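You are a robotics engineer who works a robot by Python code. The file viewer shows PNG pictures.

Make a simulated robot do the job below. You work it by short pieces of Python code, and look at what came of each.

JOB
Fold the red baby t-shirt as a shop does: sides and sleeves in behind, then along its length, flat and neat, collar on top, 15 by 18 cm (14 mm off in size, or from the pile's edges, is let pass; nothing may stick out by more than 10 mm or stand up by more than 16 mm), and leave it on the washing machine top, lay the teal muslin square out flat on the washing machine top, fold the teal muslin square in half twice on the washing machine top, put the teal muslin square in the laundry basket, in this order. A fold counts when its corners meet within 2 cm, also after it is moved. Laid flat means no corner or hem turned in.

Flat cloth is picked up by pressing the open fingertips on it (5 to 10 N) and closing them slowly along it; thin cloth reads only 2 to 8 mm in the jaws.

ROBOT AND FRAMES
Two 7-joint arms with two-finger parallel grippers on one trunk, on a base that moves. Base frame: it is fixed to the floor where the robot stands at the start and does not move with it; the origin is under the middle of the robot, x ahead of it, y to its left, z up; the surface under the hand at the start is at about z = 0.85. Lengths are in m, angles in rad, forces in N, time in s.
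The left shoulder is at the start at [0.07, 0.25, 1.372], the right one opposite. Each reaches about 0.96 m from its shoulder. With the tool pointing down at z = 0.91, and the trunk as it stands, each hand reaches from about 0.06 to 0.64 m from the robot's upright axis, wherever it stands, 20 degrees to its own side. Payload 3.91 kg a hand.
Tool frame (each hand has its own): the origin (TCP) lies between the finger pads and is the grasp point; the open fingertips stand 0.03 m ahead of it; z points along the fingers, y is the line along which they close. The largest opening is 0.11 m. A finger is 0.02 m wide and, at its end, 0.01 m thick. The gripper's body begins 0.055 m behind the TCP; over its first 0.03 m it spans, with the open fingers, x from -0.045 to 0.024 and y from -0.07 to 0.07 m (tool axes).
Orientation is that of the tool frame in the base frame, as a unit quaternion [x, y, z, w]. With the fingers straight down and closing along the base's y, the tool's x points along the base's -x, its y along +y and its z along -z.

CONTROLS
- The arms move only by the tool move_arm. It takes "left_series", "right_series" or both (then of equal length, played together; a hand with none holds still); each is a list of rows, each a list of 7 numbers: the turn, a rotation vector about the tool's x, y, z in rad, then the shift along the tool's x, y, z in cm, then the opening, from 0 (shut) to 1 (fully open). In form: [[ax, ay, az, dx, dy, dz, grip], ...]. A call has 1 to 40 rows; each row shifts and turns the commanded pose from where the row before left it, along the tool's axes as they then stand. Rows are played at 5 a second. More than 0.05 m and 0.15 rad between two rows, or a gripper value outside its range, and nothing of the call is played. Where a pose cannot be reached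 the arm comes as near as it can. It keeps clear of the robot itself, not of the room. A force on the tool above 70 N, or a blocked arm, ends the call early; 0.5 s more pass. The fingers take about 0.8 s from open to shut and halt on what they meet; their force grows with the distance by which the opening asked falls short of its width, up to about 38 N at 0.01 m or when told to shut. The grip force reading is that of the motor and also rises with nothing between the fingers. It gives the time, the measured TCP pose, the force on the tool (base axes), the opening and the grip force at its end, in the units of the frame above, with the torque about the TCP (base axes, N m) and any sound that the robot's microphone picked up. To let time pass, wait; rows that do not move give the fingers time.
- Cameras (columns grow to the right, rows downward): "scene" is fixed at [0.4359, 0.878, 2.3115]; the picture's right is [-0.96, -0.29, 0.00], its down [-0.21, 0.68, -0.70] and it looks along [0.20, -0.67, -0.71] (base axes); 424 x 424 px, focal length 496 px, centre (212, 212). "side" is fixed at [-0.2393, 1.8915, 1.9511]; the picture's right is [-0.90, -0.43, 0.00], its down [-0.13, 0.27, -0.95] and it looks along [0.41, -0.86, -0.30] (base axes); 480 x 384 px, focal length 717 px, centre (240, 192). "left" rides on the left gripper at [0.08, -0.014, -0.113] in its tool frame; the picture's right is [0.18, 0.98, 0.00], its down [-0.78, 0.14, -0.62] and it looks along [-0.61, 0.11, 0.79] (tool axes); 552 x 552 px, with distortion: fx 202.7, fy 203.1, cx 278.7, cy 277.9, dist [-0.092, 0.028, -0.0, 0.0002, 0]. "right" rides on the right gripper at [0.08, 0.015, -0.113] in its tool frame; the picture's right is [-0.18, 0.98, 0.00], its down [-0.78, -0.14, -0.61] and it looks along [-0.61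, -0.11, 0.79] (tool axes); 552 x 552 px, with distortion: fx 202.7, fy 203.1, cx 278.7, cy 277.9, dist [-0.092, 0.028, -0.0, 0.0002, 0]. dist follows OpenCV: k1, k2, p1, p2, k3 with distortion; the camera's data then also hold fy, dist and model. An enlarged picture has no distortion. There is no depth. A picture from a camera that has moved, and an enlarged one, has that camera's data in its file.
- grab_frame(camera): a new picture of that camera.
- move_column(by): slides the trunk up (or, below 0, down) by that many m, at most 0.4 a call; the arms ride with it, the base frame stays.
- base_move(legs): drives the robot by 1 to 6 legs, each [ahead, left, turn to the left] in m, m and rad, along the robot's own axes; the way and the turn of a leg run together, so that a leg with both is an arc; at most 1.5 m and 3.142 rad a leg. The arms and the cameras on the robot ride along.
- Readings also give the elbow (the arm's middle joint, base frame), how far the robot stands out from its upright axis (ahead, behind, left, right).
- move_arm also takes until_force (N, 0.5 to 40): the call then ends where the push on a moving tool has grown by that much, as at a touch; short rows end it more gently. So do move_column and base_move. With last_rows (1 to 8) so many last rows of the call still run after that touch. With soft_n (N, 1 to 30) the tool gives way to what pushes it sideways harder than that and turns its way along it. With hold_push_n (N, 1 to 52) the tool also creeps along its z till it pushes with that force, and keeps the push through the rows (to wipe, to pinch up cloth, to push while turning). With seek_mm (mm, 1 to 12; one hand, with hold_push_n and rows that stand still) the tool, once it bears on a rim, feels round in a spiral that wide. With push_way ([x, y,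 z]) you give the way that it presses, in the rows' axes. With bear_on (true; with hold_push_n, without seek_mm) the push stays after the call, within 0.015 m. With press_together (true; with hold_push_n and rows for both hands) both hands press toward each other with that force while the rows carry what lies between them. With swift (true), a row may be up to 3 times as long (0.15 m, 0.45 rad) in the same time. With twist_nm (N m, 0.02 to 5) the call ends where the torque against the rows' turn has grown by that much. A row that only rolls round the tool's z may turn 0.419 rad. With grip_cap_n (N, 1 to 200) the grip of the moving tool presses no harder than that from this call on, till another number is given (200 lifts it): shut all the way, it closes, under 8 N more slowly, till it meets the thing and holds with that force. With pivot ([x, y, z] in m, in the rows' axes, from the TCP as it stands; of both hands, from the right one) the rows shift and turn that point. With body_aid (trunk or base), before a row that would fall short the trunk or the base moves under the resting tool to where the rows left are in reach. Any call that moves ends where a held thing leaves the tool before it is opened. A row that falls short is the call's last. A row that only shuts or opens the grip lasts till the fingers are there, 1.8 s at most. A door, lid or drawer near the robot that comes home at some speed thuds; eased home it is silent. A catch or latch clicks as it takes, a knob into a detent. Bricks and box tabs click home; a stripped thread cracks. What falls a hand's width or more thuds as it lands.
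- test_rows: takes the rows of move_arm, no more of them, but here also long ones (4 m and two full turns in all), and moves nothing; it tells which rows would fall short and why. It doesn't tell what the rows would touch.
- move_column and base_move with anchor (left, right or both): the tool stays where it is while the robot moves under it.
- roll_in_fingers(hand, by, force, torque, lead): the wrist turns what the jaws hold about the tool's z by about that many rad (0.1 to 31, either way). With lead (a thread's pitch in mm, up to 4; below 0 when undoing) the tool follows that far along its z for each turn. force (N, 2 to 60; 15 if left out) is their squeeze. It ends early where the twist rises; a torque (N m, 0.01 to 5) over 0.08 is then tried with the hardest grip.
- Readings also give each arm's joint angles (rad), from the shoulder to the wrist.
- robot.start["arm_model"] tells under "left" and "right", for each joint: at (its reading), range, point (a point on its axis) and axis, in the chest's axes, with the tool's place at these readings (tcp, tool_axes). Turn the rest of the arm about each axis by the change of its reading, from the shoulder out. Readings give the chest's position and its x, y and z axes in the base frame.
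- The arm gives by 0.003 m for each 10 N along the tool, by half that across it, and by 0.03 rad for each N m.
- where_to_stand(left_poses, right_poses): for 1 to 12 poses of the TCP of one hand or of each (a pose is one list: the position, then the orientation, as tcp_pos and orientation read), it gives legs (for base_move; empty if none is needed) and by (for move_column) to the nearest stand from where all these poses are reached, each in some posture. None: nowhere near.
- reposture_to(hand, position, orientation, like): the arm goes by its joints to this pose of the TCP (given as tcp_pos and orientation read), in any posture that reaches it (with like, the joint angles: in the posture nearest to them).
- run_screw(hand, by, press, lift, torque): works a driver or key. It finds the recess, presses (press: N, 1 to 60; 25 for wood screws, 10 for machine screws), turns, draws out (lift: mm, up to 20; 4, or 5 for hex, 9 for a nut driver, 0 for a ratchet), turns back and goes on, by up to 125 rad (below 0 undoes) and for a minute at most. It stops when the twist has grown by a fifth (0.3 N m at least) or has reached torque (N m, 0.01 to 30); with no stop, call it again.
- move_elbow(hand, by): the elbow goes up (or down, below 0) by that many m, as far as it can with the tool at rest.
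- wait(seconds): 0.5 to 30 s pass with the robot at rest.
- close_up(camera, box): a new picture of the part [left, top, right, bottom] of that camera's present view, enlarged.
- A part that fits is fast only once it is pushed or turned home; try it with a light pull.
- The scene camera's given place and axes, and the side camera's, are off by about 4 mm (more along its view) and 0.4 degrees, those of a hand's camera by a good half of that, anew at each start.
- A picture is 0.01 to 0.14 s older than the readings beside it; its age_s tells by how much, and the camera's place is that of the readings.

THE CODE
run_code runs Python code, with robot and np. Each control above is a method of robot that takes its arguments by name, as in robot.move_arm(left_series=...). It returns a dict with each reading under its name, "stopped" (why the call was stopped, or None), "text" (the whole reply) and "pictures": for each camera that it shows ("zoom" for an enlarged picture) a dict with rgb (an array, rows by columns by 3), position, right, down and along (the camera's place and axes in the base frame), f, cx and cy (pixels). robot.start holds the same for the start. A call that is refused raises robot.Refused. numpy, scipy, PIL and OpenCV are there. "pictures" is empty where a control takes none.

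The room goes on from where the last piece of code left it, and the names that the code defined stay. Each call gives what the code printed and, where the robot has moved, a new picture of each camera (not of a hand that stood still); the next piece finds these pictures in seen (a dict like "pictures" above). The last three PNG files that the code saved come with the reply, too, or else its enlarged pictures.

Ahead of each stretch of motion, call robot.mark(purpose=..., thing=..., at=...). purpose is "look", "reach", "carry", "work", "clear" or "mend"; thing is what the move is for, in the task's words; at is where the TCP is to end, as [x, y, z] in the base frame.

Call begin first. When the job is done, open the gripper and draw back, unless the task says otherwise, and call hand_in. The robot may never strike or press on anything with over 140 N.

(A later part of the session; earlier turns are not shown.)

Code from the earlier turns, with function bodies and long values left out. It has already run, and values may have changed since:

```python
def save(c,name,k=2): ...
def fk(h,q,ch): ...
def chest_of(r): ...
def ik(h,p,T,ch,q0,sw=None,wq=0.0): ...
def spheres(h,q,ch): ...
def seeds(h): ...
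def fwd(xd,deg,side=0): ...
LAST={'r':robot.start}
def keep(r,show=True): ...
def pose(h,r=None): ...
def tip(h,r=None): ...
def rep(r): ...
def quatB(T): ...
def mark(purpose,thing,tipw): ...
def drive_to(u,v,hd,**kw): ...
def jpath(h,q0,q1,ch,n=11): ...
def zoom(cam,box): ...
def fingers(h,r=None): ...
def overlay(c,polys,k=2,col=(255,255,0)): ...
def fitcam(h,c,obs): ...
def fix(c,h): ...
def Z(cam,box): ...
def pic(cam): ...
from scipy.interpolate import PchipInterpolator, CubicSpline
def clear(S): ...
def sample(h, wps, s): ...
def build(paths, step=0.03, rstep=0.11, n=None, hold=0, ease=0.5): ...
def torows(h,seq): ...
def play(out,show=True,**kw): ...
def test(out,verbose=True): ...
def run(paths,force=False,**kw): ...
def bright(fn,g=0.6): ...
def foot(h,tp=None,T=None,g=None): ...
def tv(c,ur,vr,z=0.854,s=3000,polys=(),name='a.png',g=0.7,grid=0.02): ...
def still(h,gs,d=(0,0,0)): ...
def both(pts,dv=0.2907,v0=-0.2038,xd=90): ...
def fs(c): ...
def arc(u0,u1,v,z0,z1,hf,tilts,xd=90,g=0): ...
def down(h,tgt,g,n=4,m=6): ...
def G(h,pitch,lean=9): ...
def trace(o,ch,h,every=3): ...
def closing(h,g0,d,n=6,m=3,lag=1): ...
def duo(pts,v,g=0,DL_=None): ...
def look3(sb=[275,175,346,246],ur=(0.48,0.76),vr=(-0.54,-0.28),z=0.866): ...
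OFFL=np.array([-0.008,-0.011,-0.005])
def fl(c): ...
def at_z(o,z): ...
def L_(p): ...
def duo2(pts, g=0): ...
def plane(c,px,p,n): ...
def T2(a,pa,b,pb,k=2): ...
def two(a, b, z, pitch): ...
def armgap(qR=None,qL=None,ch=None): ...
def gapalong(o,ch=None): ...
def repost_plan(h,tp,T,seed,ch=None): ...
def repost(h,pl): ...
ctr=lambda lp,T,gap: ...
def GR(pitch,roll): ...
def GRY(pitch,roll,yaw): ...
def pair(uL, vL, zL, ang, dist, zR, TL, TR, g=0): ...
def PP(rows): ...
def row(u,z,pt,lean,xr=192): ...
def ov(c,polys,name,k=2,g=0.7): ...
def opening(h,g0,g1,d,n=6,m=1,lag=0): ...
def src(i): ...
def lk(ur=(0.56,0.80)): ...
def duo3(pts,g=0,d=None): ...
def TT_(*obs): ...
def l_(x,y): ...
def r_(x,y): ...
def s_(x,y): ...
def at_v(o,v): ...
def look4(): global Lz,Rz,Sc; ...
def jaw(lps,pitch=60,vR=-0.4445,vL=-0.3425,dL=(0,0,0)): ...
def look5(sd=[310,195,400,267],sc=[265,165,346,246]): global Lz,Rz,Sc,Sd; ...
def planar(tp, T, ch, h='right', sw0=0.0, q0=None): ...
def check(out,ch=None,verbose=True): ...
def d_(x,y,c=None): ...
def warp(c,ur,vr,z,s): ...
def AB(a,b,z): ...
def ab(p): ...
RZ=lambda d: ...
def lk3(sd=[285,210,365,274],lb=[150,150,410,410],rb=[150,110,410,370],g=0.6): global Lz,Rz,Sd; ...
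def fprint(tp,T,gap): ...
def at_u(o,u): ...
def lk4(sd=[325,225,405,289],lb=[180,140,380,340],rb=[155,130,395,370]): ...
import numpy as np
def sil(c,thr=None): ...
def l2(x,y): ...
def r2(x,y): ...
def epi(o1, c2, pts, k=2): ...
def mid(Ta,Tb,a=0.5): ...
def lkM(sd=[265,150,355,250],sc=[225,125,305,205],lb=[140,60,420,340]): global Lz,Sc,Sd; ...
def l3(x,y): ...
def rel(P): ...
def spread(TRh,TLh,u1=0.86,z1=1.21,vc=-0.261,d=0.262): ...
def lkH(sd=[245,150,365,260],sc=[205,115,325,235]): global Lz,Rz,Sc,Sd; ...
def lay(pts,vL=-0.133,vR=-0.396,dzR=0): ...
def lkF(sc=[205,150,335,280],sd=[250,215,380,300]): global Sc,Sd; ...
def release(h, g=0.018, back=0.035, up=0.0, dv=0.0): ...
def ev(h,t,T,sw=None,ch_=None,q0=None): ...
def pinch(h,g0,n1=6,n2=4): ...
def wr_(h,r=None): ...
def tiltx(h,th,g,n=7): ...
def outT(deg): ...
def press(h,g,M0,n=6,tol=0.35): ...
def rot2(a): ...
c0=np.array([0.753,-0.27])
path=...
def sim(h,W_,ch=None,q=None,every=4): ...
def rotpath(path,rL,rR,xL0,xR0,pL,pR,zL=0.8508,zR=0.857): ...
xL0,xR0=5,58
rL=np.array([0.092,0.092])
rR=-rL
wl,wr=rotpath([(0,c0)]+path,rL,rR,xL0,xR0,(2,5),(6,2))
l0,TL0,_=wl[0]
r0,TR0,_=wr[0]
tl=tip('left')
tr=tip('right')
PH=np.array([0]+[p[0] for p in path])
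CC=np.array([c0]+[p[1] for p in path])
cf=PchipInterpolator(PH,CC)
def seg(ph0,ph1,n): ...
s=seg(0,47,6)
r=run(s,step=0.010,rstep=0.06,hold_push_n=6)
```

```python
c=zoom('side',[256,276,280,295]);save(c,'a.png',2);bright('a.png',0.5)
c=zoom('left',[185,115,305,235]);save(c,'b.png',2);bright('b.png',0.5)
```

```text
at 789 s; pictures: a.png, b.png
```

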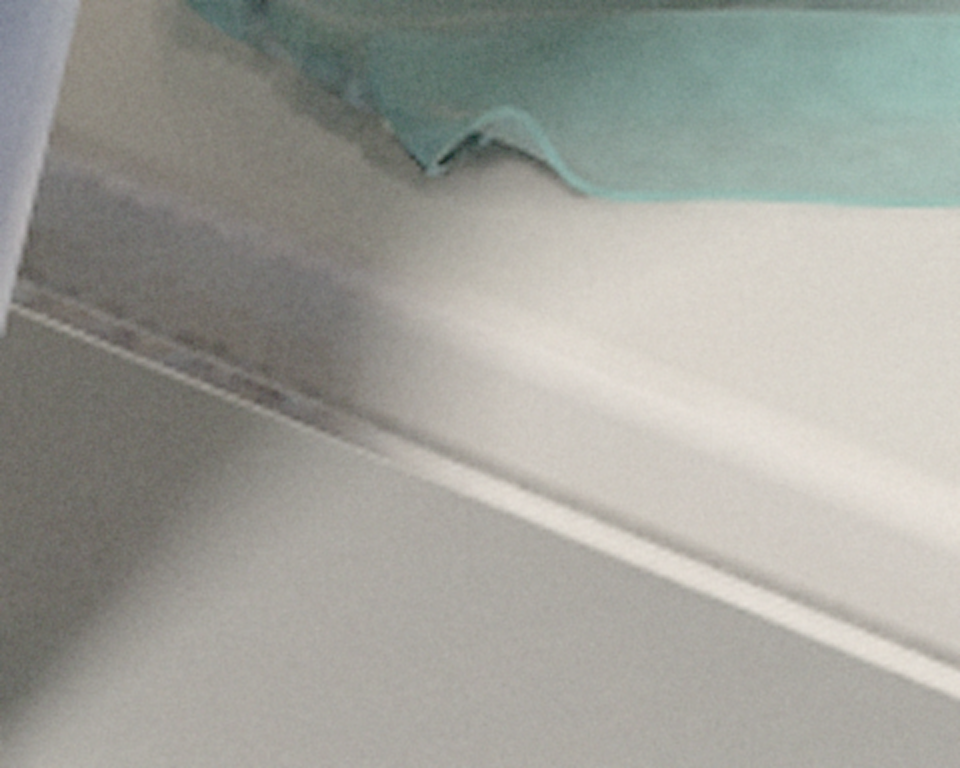

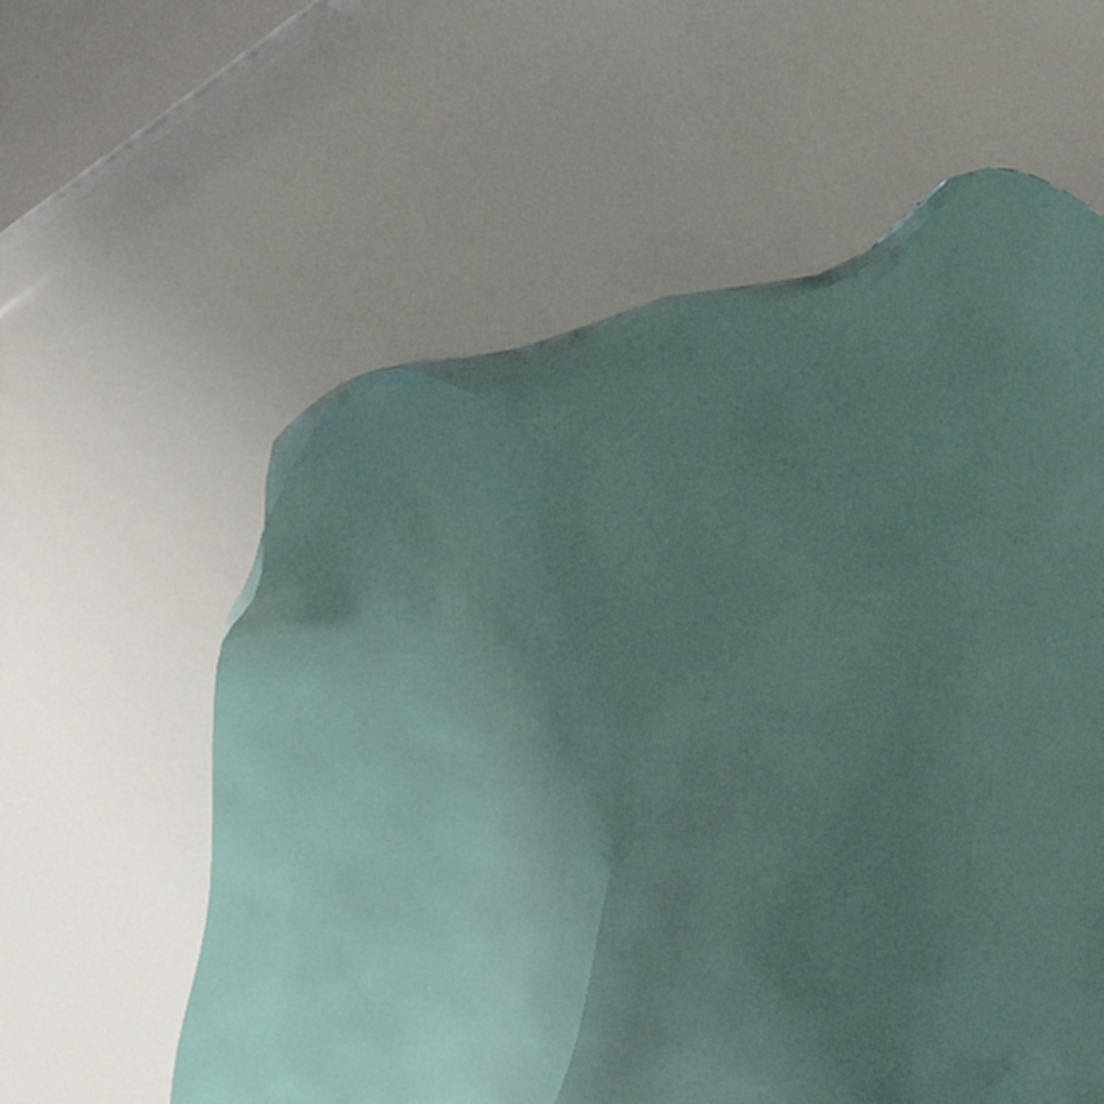

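```python
s=seg(47,92.3,6);mark('mend','teal muslin square',s['left'][-1][0]-OFFL)
r=run(s,step=0.010,rstep=0.06,hold_push_n=6)
lkF(sc=[205,150,345,290],sd=[250,215,390,320])
```

```text
chk left 21 err 0.0000 marg [1.01 0.14 2.14 0.62 2.53 0.2  1.17] end sw -0.38 {'top': 0.067}
 chk right 21 err 0.0000 marg [1.45 0.43 2.13 0.94 2.59 0.22 1.47] end sw 0.32 {'wall': 0.042}
t 793.0 stopped stopped in row 18 (right hand): the arm was blocked; the commanded pose is now the measured one stand [ 0.2101 -0.2248  0.0236  1.3679]
  left tip [ 0.6339 -0.1685  0.853 ] z [ 0.08  0.01 -1.  ] x [-0.  1.  0.] F [0.2 0.1 0.2] gap 0.0 gf 29.9
     q [-0.05 -0.19 -0.4   1.86 -0.24 -1.81 -1.26] elb [ 0.273 -0.056  0.977] sw -0.25 {'top': 0.071}
  right tip [ 0.8088 -0.36    0.8574] z [ 0.04 -0.   -1.  ] x [-0.8   0.6  -0.03] F [-0.7  0.4 -0.4] gap 0.0 gf 29.7
     q [ 0.41  0.1  -0.39  1.47  0.23 -1.77  1.05] elb [ 0.461 -0.5    1.01 ] sw 0.28 {'wall': 0.05, 'top': 0.079}
at 793 s; hardest press of base, trunk or arm so far: 55 N; pictures: scene, right, left, side, a.png, b.png, c.png
```

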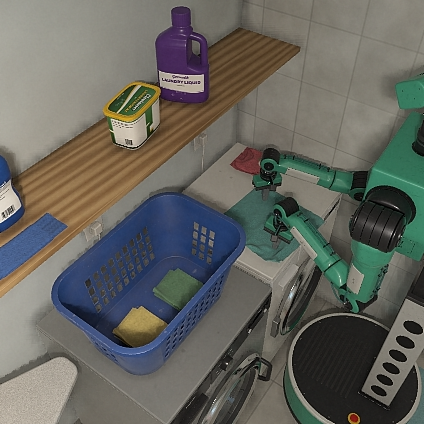

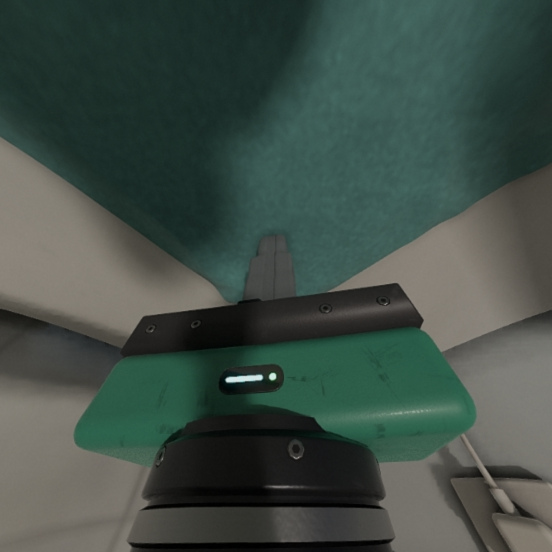

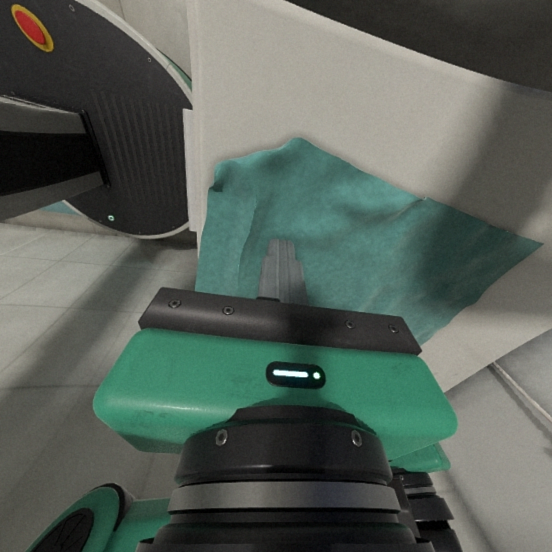

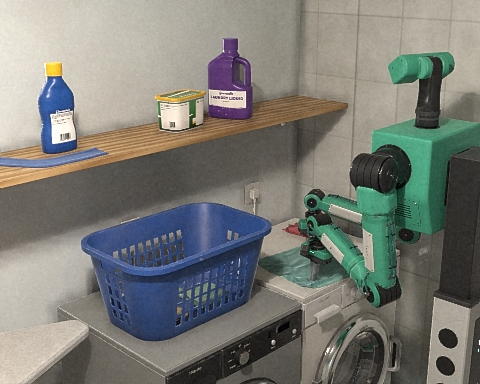

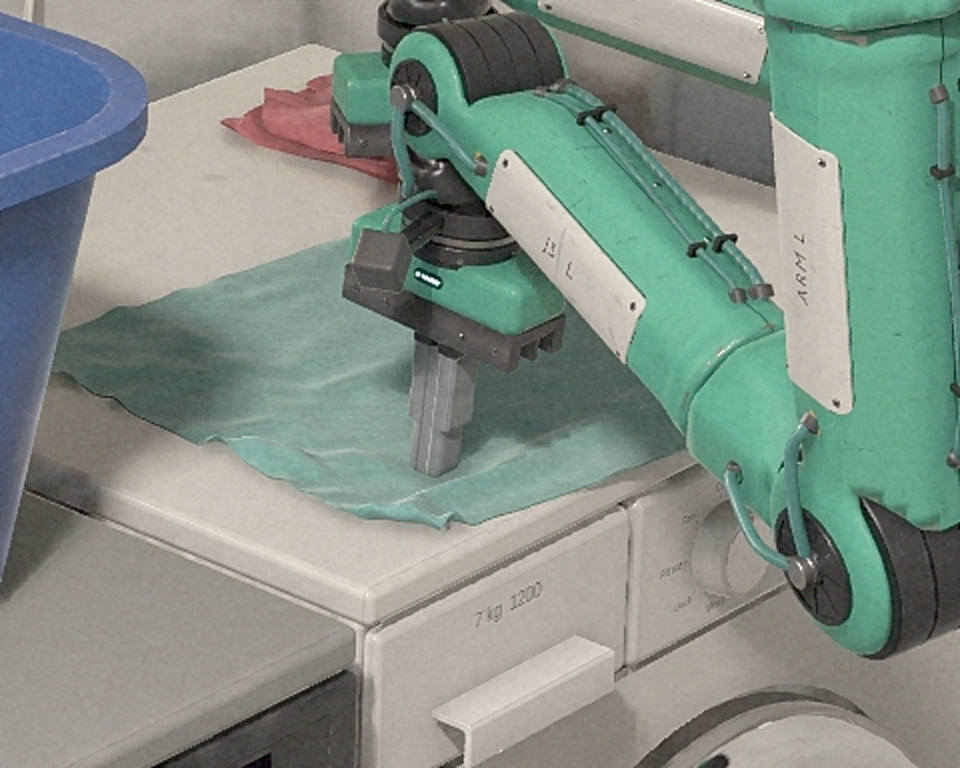

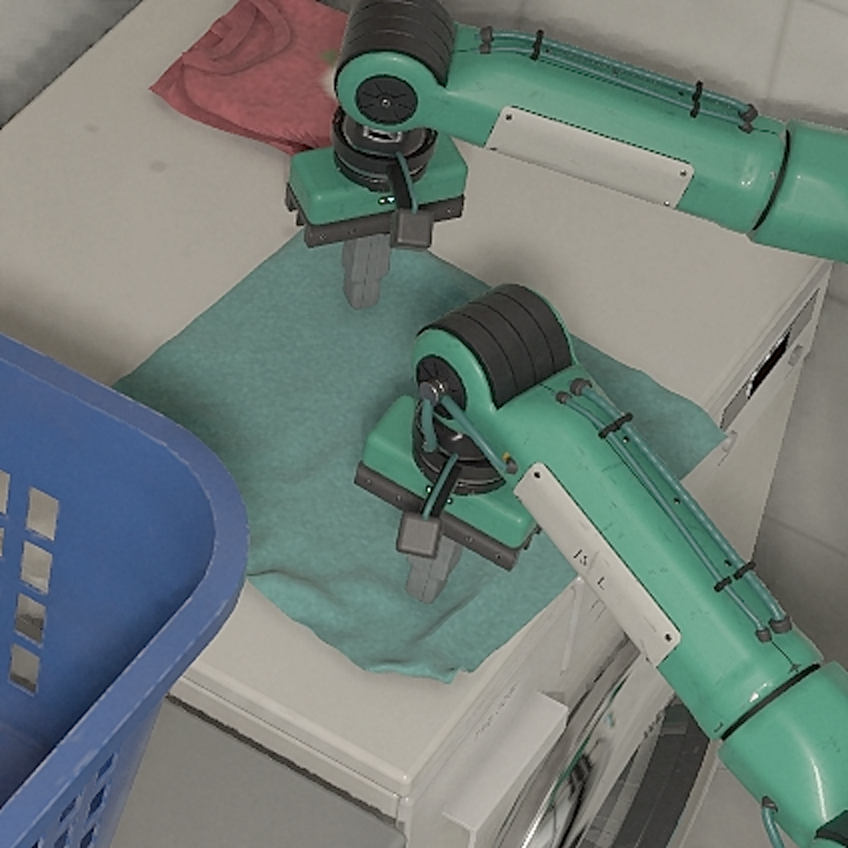

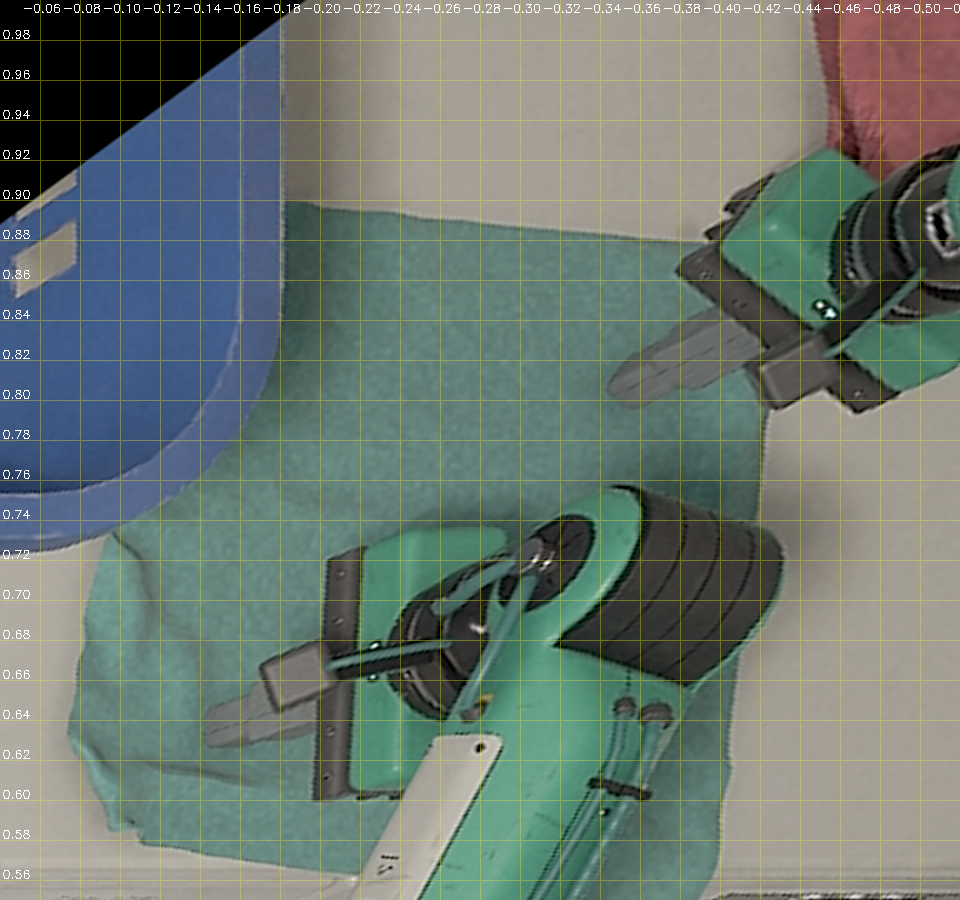

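```python
print(LAST['r']['text'])
ch=chest_of(LAST['r'])
for h in ('left','right'):
    q=np.array(LAST['r'][h+'_joint angles']);print(h,fk(h,q,ch)[2].round(3), {k:round(v,3) for k,v in clear(spheres(h,q,ch)).items()})
c=zoom('scene',[290,120,424,254]);save(c,'a.png',2);bright('a.png',0.7)
c=zoom('side',[300,120,480,264]);save(c,'b.png',2);bright('b.png',0.7)
```

```text
t: 793.0
left_tcp_pos: [0.5421, -0.365, 0.8829]
left_orientation: [0.812, 0.582, 0.026, 0.032]
left_wrist_force: [0.2, 0.0, 0.2]
left_moment: [-0.04, 0.02, -0.01]
left_finger_gap: 0.0
left_grip_force: 29.9
left_joint angles: [-0.049, -0.194, -0.403, 1.864, -0.239, -1.808, -1.265]
left_elbow: [0.24, -0.1419, 0.9768]
right_tcp_pos: [0.6463, -0.6033, 0.8874]
right_orientation: [0.469, 0.883, 0.003, 0.021]
right_wrist_force: [-0.5, 0.6, -0.4]
right_moment: [-0.06, -0.06, 0.01]
right_finger_gap: 0.0
right_grip_force: 29.7
right_joint angles: [0.41, 0.103, -0.391, 1.47, 0.229, -1.77, 1.052]
right_elbow: [0.2729, -0.623, 1.0101]
left joints allow a turn about the tool's z of: [3.491, 0.0]
right joints allow a turn about the tool's z of: [1.396, -4.712]
the left upper arm leant on something, up to 61 N
trunk travel left (down, up): [-0.803, 0.137]
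robot x, y, heading: [0.1255, -0.281, -0.308]
stands out: [0.65, 0.29, 0.32, 0.36]
chest position: [0.1275, -0.2803, 1.3679]
chest axes: [[0.9533, -0.302, -0.0029], [0.302, 0.9533, 0.0005], [0.0026, -0.0014, 1.0]]
hardest press of base, trunk or arm so far: 55 N
stops so far: 5
stopped in row 18 (right hand): the arm was blocked; the commanded pose is now the measured one
left [[ 0.274 -0.046  1.368]
 [ 0.272  0.029  1.368]
 [ 0.267  0.006  1.251]
 [ 0.273 -0.056  0.977]
 [ 0.385 -0.096  0.995]
 [ 0.612 -0.169  1.074]
 [ 0.617 -0.169  1.019]] {'wall': 0.401, 'shelf': 0.335, 'basket': 0.126, 'top': 0.071, 'back': 0.42}
right [[ 0.282 -0.395  1.368]
 [ 0.284 -0.471  1.368]
 [ 0.332 -0.482  1.259]
 [ 0.461 -0.5    1.01 ]
 [ 0.572 -0.456  1.019]
 [ 0.796 -0.358  1.08 ]
 [ 0.799 -0.358  1.025]] {'wall': 0.05, 'shelf': 0.251, 'basket': 0.326, 'top': 0.079, 'back': 0.248}
at 793 s; hardest press of base, trunk or arm so far: 55 N; pictures: a.png, b.png
```

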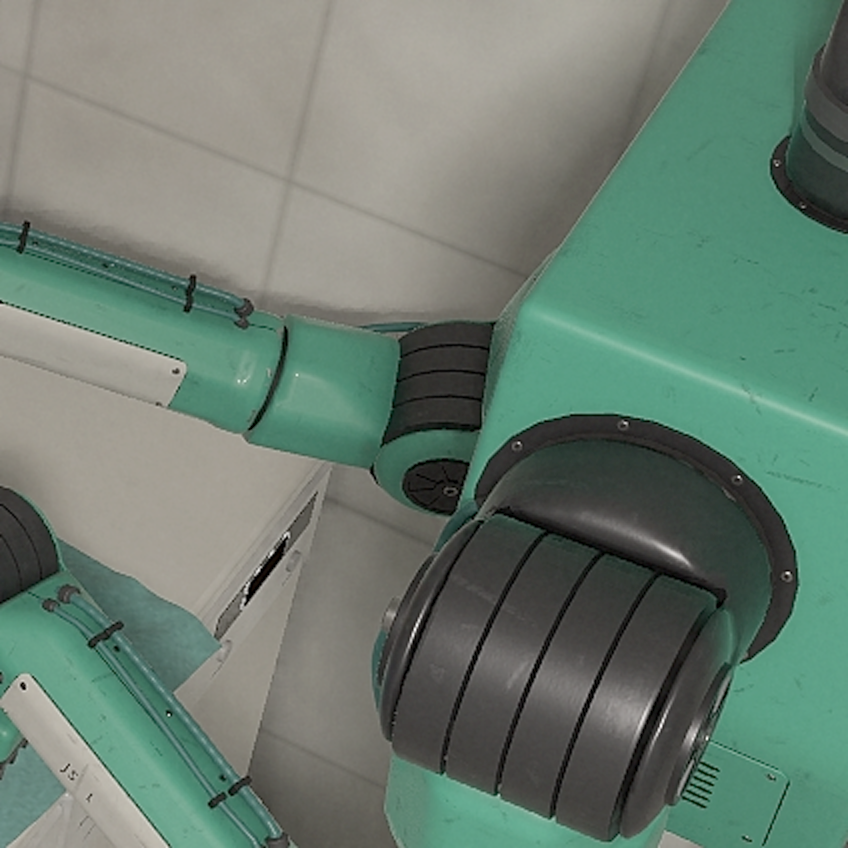

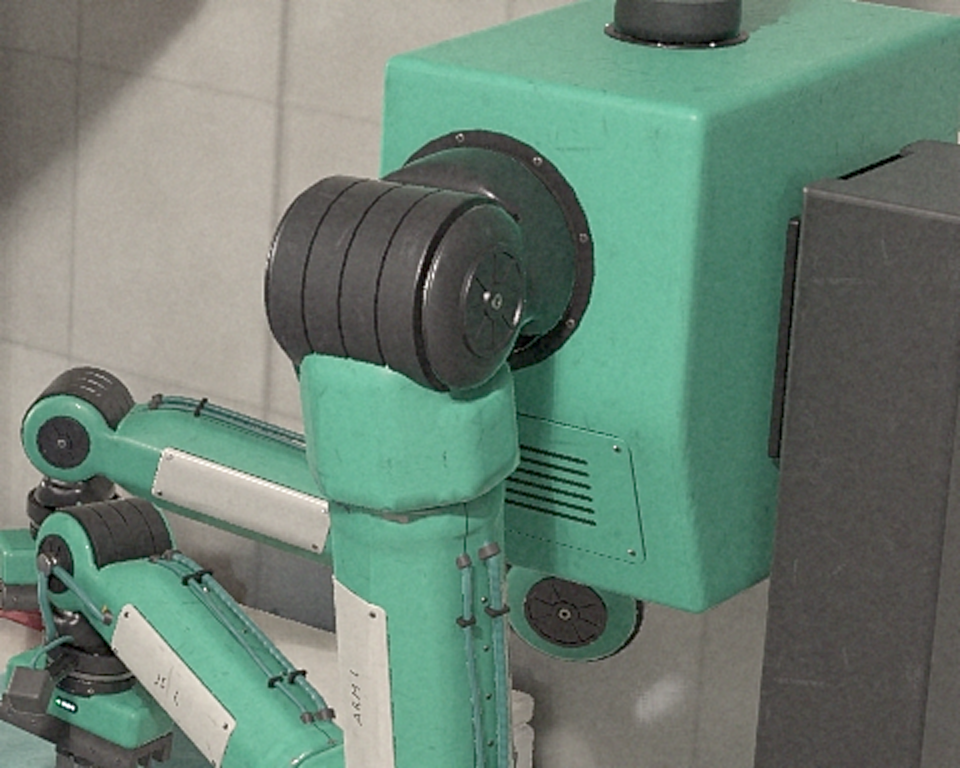

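```python
_check0=check
def selfm(q): return q[1]-np.interp(q[0],[0.25,0.6],[-0.12,-0.28])
def check(out,ch=None,verbose=True):
    ok=_check0(out,ch,verbose);ch=ch or chest_of(LAST['r'])
    for h,seq in out.items():
        q=np.array(LAST['r'][h+'_joint angles']);m0=selfm(q);m=9
        for p,T,g in seq:
            q,e=ik(h,p,T,ch,q,wq=0.002);m=min(m,selfm(q))
        if m<0.08: print('  chest margin',h,'%.2f (start %.2f)'%(m,m0))
        if m<min(0,m0)-0.01: ok=False
    return ok
q=np.array(LAST['r']['left_joint angles']);p,T=pose('left')
for sw in (-0.3,-0.2,-0.1,0,0.1,0.2,0.3,0.4):
    qq,e=ik('left',p,T,ch,q,sw=sw);print(sw,qq.round(2),fk('left',qq,ch)[2][3].round(3))
mark('mend','left elbow',tip('left')-OFFL)
r=keep(robot.move_elbow(hand='left',by=-0.012));print([l for l in r['text'].split('\n') if 'elbow' in l or 'leant' in l])
```

```text
-0.3 [-0.06 -0.23 -0.37  1.85 -0.28 -1.8  -1.31] [ 0.271 -0.071  0.98 ]
-0.2 [-0.03 -0.16 -0.43  1.85 -0.2  -1.82 -1.23] [ 0.281 -0.044  0.975]
-0.1 [ 0.01 -0.09 -0.49  1.85 -0.13 -1.83 -1.14] [ 0.293 -0.017  0.971]
0 [ 0.05 -0.03 -0.55  1.85 -0.05 -1.84 -1.06] [0.307 0.009 0.97 ]
0.1 [ 0.09  0.04 -0.61  1.85  0.03 -1.84 -0.97] [0.323 0.034 0.971]
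0.2 [ 0.13  0.1  -0.68  1.85  0.11 -1.83 -0.88] [0.34  0.058 0.975]
0.3 [ 0.18  0.16 -0.75  1.85  0.19 -1.82 -0.8 ] [0.358 0.08  0.98 ]
0.4 [ 0.24  0.21 -0.82  1.85  0.26 -1.8  -0.72] [0.377 0.101 0.989]
t 793.5 stopped None stand [ 0.2101 -0.2248  0.0236  1.3681]
  left tip [ 0.634  -0.1685  0.8528] z [ 0.08  0.01 -1.  ] x [-0.  1.  0.] F [-0.2  0.6  1.7] gap 0.0 gf 29.3
     q [-0.05 -0.19 -0.4   1.86 -0.24 -1.81 -1.26] elb [ 0.274 -0.056  0.977] sw -0.25 {'top': 0.071}
  right tip [ 0.8085 -0.36    0.8575] z [ 0.04 -0.   -1.  ] x [-0.8   0.6  -0.04] F [-0.5  0.2 -0.6] gap 0.0 gf 29.4
     q [ 0.41  0.1  -0.39  1.47  0.23 -1.77  1.05] elb [ 0.46 -0.5   1.01] sw 0.28 {'wall': 0.05, 'top': 0.079}
['left_elbow: [0.241, -0.1421, 0.977]', 'right_elbow: [0.2722, -0.623, 1.01]', 'the left upper arm leant on something, up to 16 N']
at 794 s; hardest press of base, trunk or arm so far: 55 N; pictures: scene, side
```

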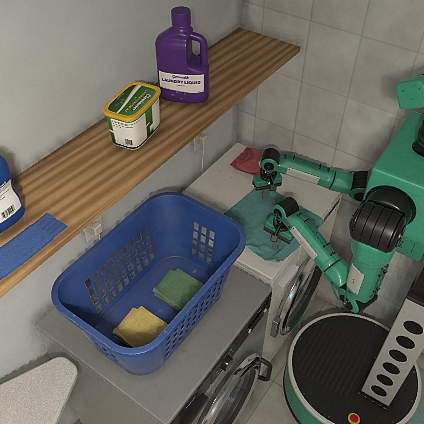

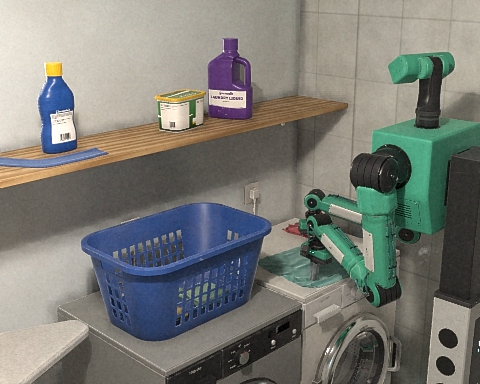

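```python
t0=tip('left')
print('A');sim('left',[(t0+[0.003,0.006,0.010],fwd(75,6),0),(t0+[0.0,0.015,0.015],fwd(50,10),0),(t0+[-0.005,0.02,0.012],fwd(30,14),0)])
print('B');sim('left',[(t0+[0.003,0.006,0.010],fwd(85,8,-5),0),(t0+[0.0,0.015,0.015],fwd(80,20,-10),0),(t0+[-0.005,0.02,0.012],fwd(75,30,-14),0)]);
```

```text
A
left [ 0.637 -0.163  0.863] e0.0000 [-0.01 -0.12 -0.45  1.88 -0.16 -1.83 -1.46] mg 0.18@5 sw -0.14 {}
left [ 0.634 -0.154  0.868] e0.0000 [ 0.02  0.03 -0.56  1.94 -0.06 -1.79 -1.74] mg 0.18@5 sw 0.04 {}
left [ 0.629 -0.149  0.865] e0.0000 [ 0.04  0.15 -0.67  1.98 -0.01 -1.72 -1.96] mg 0.23@5 sw 0.18 {}
B
left [ 0.637 -0.163  0.863] e0.0000 [-0.06 -0.15 -0.38  1.92 -0.13 -1.76 -1.36] mg 0.23@1 sw -0.21 {}
left [ 0.634 -0.154  0.868] e0.0000 [-0.18 -0.06 -0.39  2.04 -0.07 -1.51 -1.42] mg 0.28@1 sw -0.16 {}
left [ 0.629 -0.149  0.865] e0.0000 [-0.27  0.03 -0.41  2.08 -0.04 -1.24 -1.47] mg 0.37@1 sw -0.12 {'top': 0.05}
at 794 s; hardest press of base, trunk or arm so far: 55 N; pictures: none, as the robot has not moved
```

```python
TLp=fwd(45,14);pl=L_((0.648,-0.135,0.857))
mark('mend','teal muslin square',pl-OFFL)
r=run({'left':[(t0+[0.003,0.006,0.010],fwd(75,6),0),((pl[0],pl[1]-0.004,0.866),fwd(55,11),0),((pl[0],pl[1],0.858),TLp,0)]},step=0.01)
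print([l for l in r['text'].split('\n') if 'leant' in l])
```

```text
chk left 9 err 0.0000 marg [1.12 0.22 1.97 0.57 2.64 0.18 1.21] end sw 0.10 {'top': 0.066}
  chest margin left -0.06 (start -0.07)
t 795.7 stopped None stand [ 0.2101 -0.2248  0.0236  1.3679]
  left tip [ 0.64   -0.1463  0.8575] z [ 0.24  0.   -0.97] x [0.69 0.71 0.17] F [0.  0.2 0.3] gap 0.0 gf 29.1
     q [ 0.01  0.09 -0.6   1.96 -0.06 -1.7  -1.78] elb [0.29  0.054 0.969] sw 0.10 {'top': 0.067}
  right tip [ 0.8085 -0.3597  0.8574] z [ 0.04 -0.   -1.  ] x [-0.8   0.6  -0.04] F [-0.3  0.3 -0.2] gap 0.0 gf 29.2
     q [ 0.41  0.1  -0.39  1.47  0.23 -1.77  1.05] elb [ 0.46 -0.5   1.01] sw 0.28 {'wall': 0.051, 'top': 0.078}
['the left upper arm leant on something, up to 13 N']
at 796 s; hardest press of base, trunk or arm so far: 55 N; pictures: scene, left, side
```

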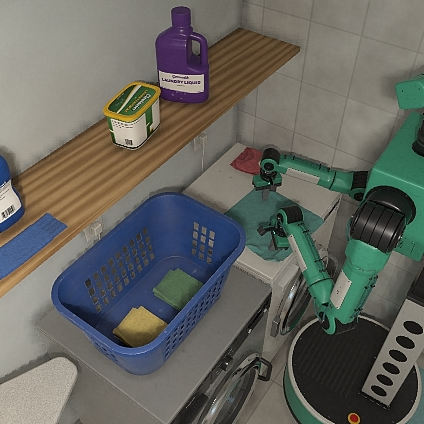

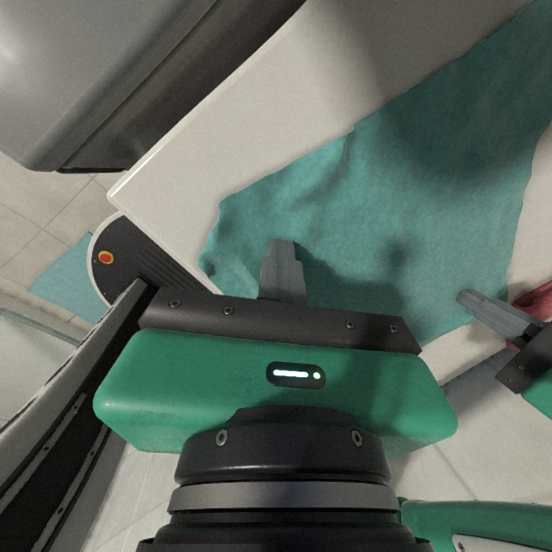

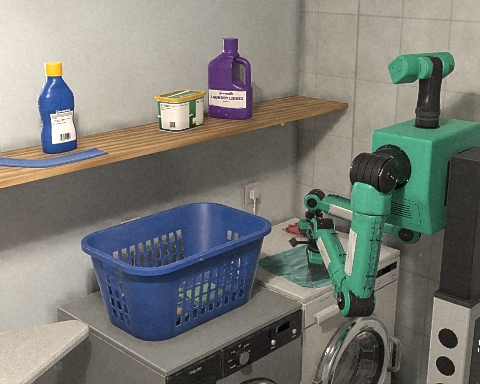

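```python
def leant(r):
    L=[l for l in r['text'].split('\n') if 'leant' in l or 'sound' in l or 'heard' in l]
    if L: print('!!',L)
_keep0=keep
def keep(r,show=True):
    leant(r);return _keep0(r,show)
r=play({h:still(h,[0]*6) for h in ('left','right')},hold_push_n=5.5,show=False)
tl=tip('left');tr=tip('right');print(tl,tr)
mark('mend','teal muslin square',tl-OFFL+[-0.037,-0.016,0])
r=run({'left':[(tl+[-0.037,-0.016,-0.0003],fwd(52,14),0)],'right':[(tr+[0.001,0.016,-0.0003],None,0)]},step=0.008,hold_push_n=5.5)
c=zoom('side',[300,272,340,304]);save(c,'a.png',2);bright('a.png',0.6);Sd=fs(c)
c=zoom('scene',[265,245,300,280]);save(c,'b.png',2);bright('b.png',0.6);Sc=fs(c)
c2=zoom('scene',[205,150,345,290]);_=tv(fs(c2),(0.50,0.95),(-0.50,-0.04),z=0.857,s=2000,name='c.png')
```

```text
[ 0.6409 -0.1458  0.854 ] [ 0.8087 -0.3601  0.8571]
 chk left 7 err 0.0000 marg [1.07 0.46 1.94 0.52 2.72 0.32 1.23] end sw -0.00 {'top': 0.062}
 chk right 7 err 0.0000 marg [1.57 0.48 2.16 1.07 2.63 0.25 1.94] end sw 0.26 {'wall': 0.052}
t 799.0 stopped None stand [ 0.2101 -0.2248  0.0236  1.3677]
  left tip [ 0.606  -0.1617  0.8541] z [ 0.25 -0.   -0.97] x [0.6  0.79 0.15] F [2.  0.8 8.9] gap 0.0 gf 29.9
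     q [-0.08  0.06 -0.62  2.   -0.13 -1.69 -1.66] elb [0.256 0.041 0.968] sw 0.00 {'top': 0.066}
  right tip [ 0.8102 -0.3448  0.8568] z [ 0.05 -0.   -1.  ] x [-0.8   0.6  -0.04] F [-0.2 -0.8  6. ] gap 0.0 gf 29.7
     q [ 0.42  0.08 -0.4   1.45  0.21 -1.76  1.07] elb [ 0.464 -0.491  1.011] sw 0.26 {'wall': 0.06, 'top': 0.078}
at 799 s; hardest press of base, trunk or arm so far: 55 N; pictures: scene, right, left, side, a.png, b.png, c.png
```

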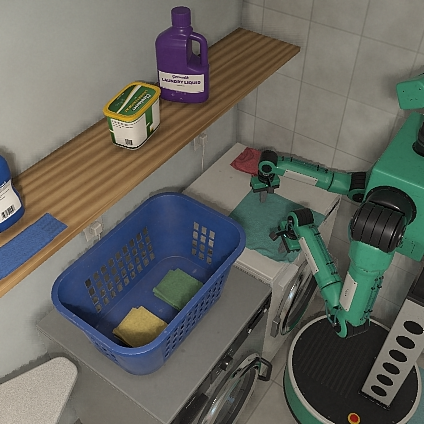

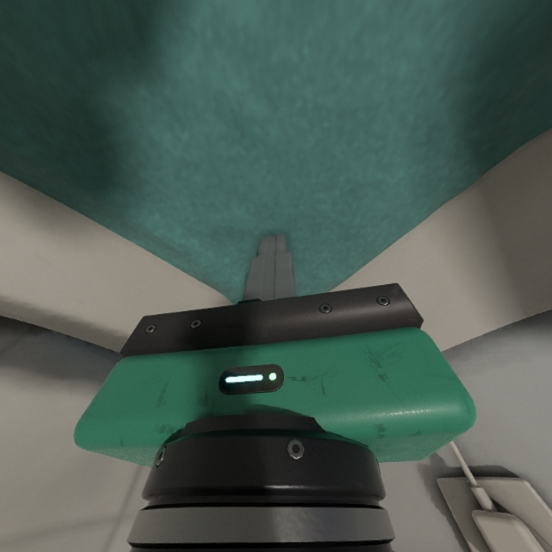

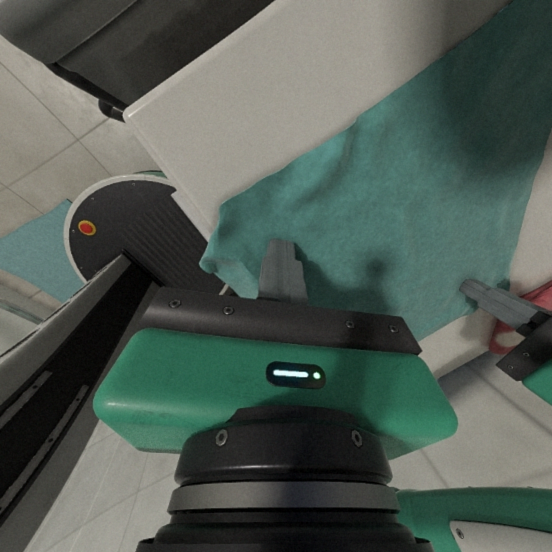

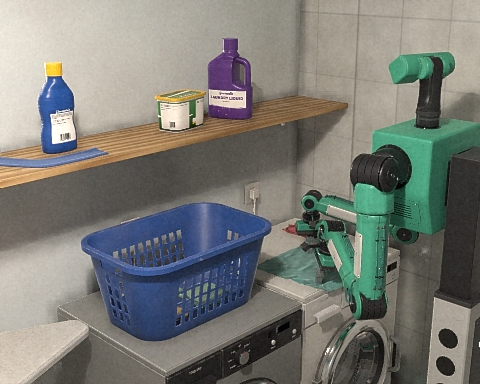

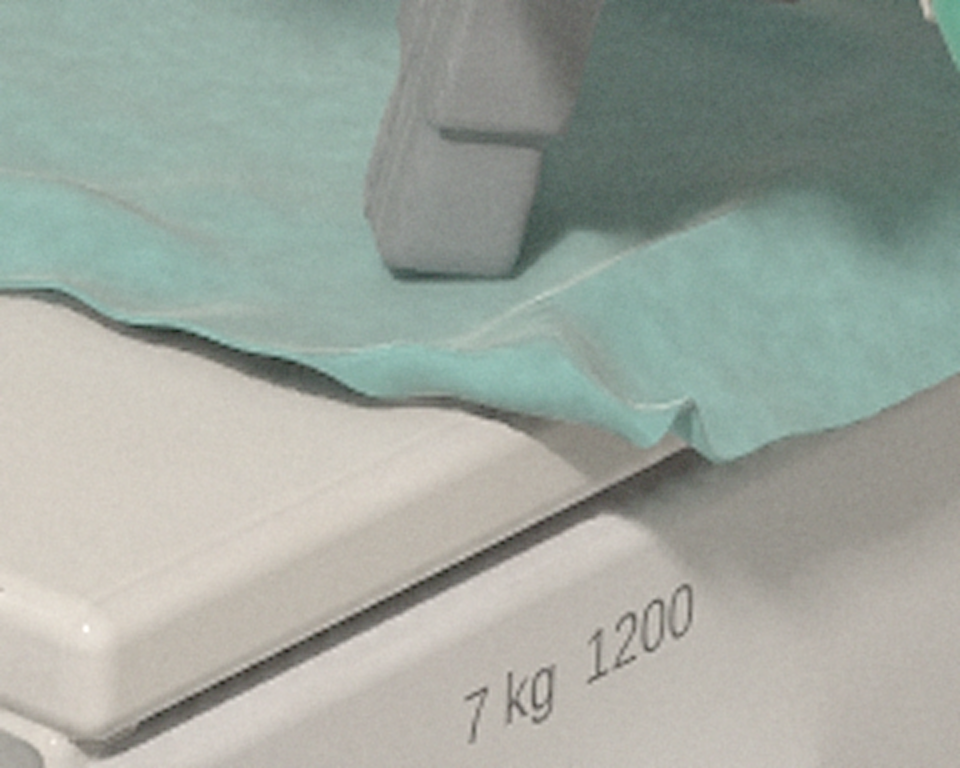

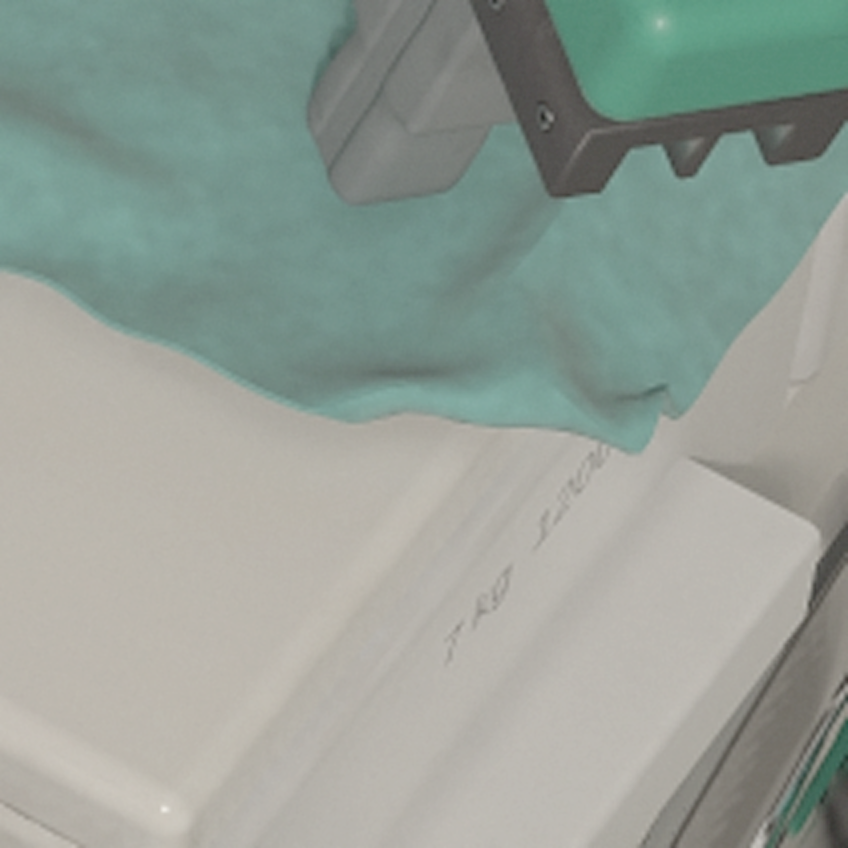

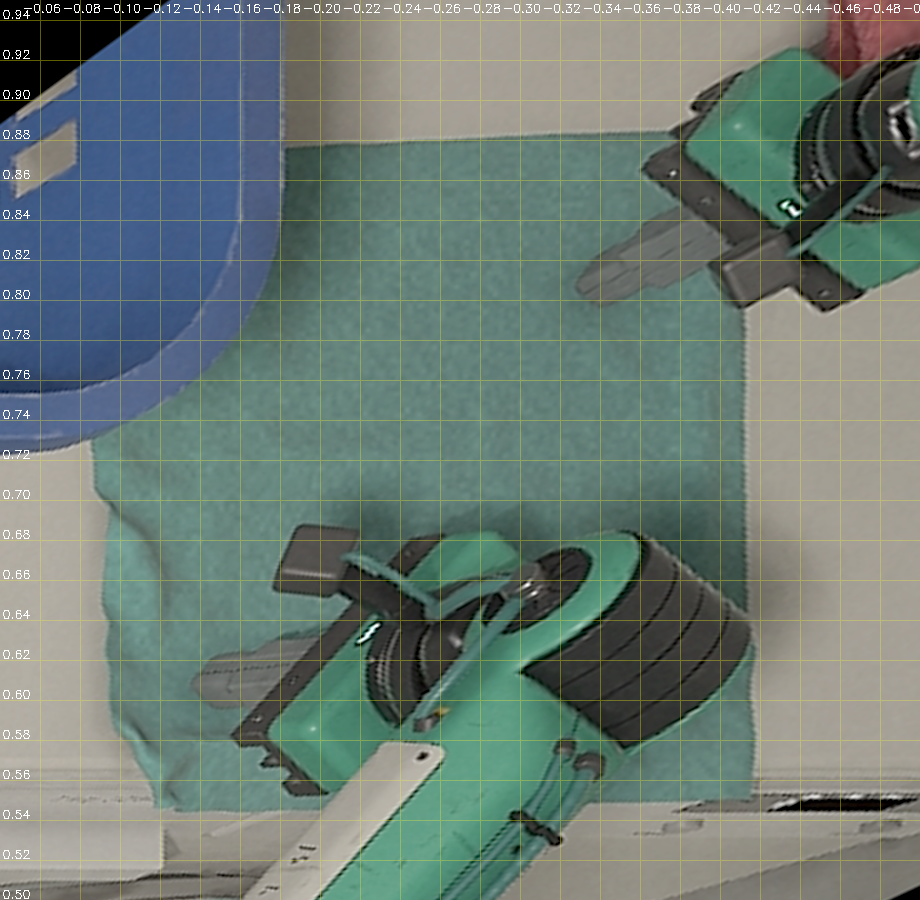

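```python
for nm,a,b in [('corner',(640,452),(652,447)),('crest',(667,386),(692,399)),('valley',(680,418),(722,462)),('hem3',(350,422),(375,400))]:
    print(nm);print(TT_(s_(*a),d_(*b)))
tl=tip('left');tr=tip('right');TG=G('left',62,-3)
PIN=np.array([0.607,-0.345,0.858])
wl=[(tl+[-0.002,0.002,0.016],fwd(55,18),0.004),(L_((0.57,-0.135,0.893)),mid(fwd(55,18),TG,0.45),0.012),(L_((0.525,-0.117,0.888)),mid(fwd(55,18),TG,0.85),0.02),(L_((0.525,-0.112,0.868)),TG,0.024)]
wr=[(tr+[-0.004,0,0.016],fwd(138,4),0),((0.73,-0.345,0.885),fwd(118,10),0),((0.63,-0.345,0.88),fwd(100,17),0),(PIN+[0,0,0.007],fwd(96,18),0)]
sim('left',wl);sim('right',wr);
```

```text
corner
(array([ 0.5461, -0.1233,  0.8515]), array([1.2, 1.2]))
crest
(array([ 0.5481, -0.1349,  0.8546]), array([1.3, 1.3]))
valley
(array([ 0.5465, -0.1399,  0.8431]), array([1.9, 1.9]))
hem3
(array([ 0.5841, -0.103 ,  0.8527]), array([3., 3.]))
left [ 0.604 -0.16   0.87 ] e0.0000 [-0.1   0.06 -0.63  2.05 -0.19 -1.67 -1.62] mg 0.33@5 sw -0.01 {}
left [ 0.562 -0.146  0.888] e0.0000 [-0.4   0.15 -0.66  2.21 -0.48 -1.24 -1.28] mg 0.30@3 sw -0.22 {}
left [ 0.517 -0.128  0.883] e0.0000 [-0.69  0.15 -0.62  2.16 -1.   -0.77 -0.73] mg 0.30@3 sw -0.68 {}
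left [ 0.517 -0.123  0.863] e0.0000 [-0.71  0.12 -0.58  2.04 -1.3  -0.65 -0.37] mg 0.41@3 sw -0.80 {}
right [ 0.806 -0.345  0.873] e0.0000 [ 0.41  0.07 -0.38  1.5   0.19 -1.79  1.14] mg 0.22@5 sw 0.24 {}
right [ 0.73  -0.345  0.885] e0.0000 [ 0.17  0.03 -0.34  1.82  0.03 -1.81  1.45] mg 0.20@5 sw 0.10 {}
right [ 0.63  -0.345  0.88 ] e0.0000 [-0.16  0.   -0.35  2.11 -0.16 -1.67  1.72] mg 0.21@5 sw -0.07 {}
right [ 0.607 -0.345  0.865] e0.0000 [-0.25 -0.   -0.35  2.13 -0.19 -1.6   1.78] mg 0.37@5 sw -0.13 {}
at 799 s; hardest press of base, trunk or arm so far: 55 N; pictures: none, as the robot has not moved
```

```python
wl[-1]=(L_((0.524,-0.114,0.864)),TG,0.024)
mark('reach','teal muslin square',(0.524,-0.114,0.864))
r=run({'left':wl,'right':wr},step=0.022)
if r:
    r=play({'right':still('right',[0]*6)},hold_push_n=5)
    Lz=fl(zoom('left',[215,190,345,320]));save(Lz,'a.png',2);bright('a.png',0.6)
    c=zoom('side',[305,272,345,304]);save(c,'b.png',2);bright('b.png',0.6);Sd=fs(c)
    c=zoom('scene',[265,245,300,280]);save(c,'c.png',2);bright('c.png',0.6);Sc=fs(c)
```

```text
chk left 13 err 0.0000 marg [0.44 0.46 1.9  0.3  1.55 0.33 1.37] end sw -0.80 {}
 chk right 13 err 0.0000 marg [0.9  0.4  2.18 0.39 2.66 0.2  1.22] end sw -0.12 {'wall': 0.062}
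t 802.8 stopped None stand [ 0.2101 -0.2248  0.0236  1.368 ]
  left tip [ 0.5158 -0.1247  0.8552] z [ 0.88  0.05 -0.47] x [-0.05  1.    0.03] F [ 0.2  0.1 -0.4] gap 0.0229 gf 0.1
     q [-0.74  0.09 -0.55  2.02 -1.32 -0.6  -0.37] elb [0.016 0.047 1.061] sw -0.86 {}
  right tip [ 0.6058 -0.3438  0.8632] z [ 0.31 -0.   -0.95] x [-0.1   0.99 -0.03] F [-0.5 -0.2 -0.5] gap 0.0 gf 29.5
     q [-0.25  0.   -0.36  2.13 -0.2  -1.59  1.79] elb [ 0.202 -0.466  0.977] sw -0.12 {'top': 0.073}
t 804.1 stopped None stand [ 0.2101 -0.2248  0.0236  1.3681]
  left tip [ 0.5154 -0.1247  0.8551] z [ 0.88  0.05 -0.47] x [-0.05  1.    0.03] F [0.1 0.1 0.2] gap 0.0229 gf 0.1
     q [-0.74  0.09 -0.55  2.02 -1.32 -0.6  -0.37] elb [0.016 0.047 1.061] sw -0.86 {}
  right tip [ 0.6071 -0.3438  0.8599] z [ 0.31 -0.   -0.95] x [-0.1   0.99 -0.03] F [-0.9 -0.4  5.3] gap 0.0 gf 30.2
     q [-0.25  0.   -0.36  2.12 -0.2  -1.58  1.79] elb [ 0.201 -0.466  0.976] sw -0.12 {'top': 0.069}
at 804 s; hardest press of base, trunk or arm so far: 55 N; pictures: scene, right, left, side, a.png, b.png, c.png
```

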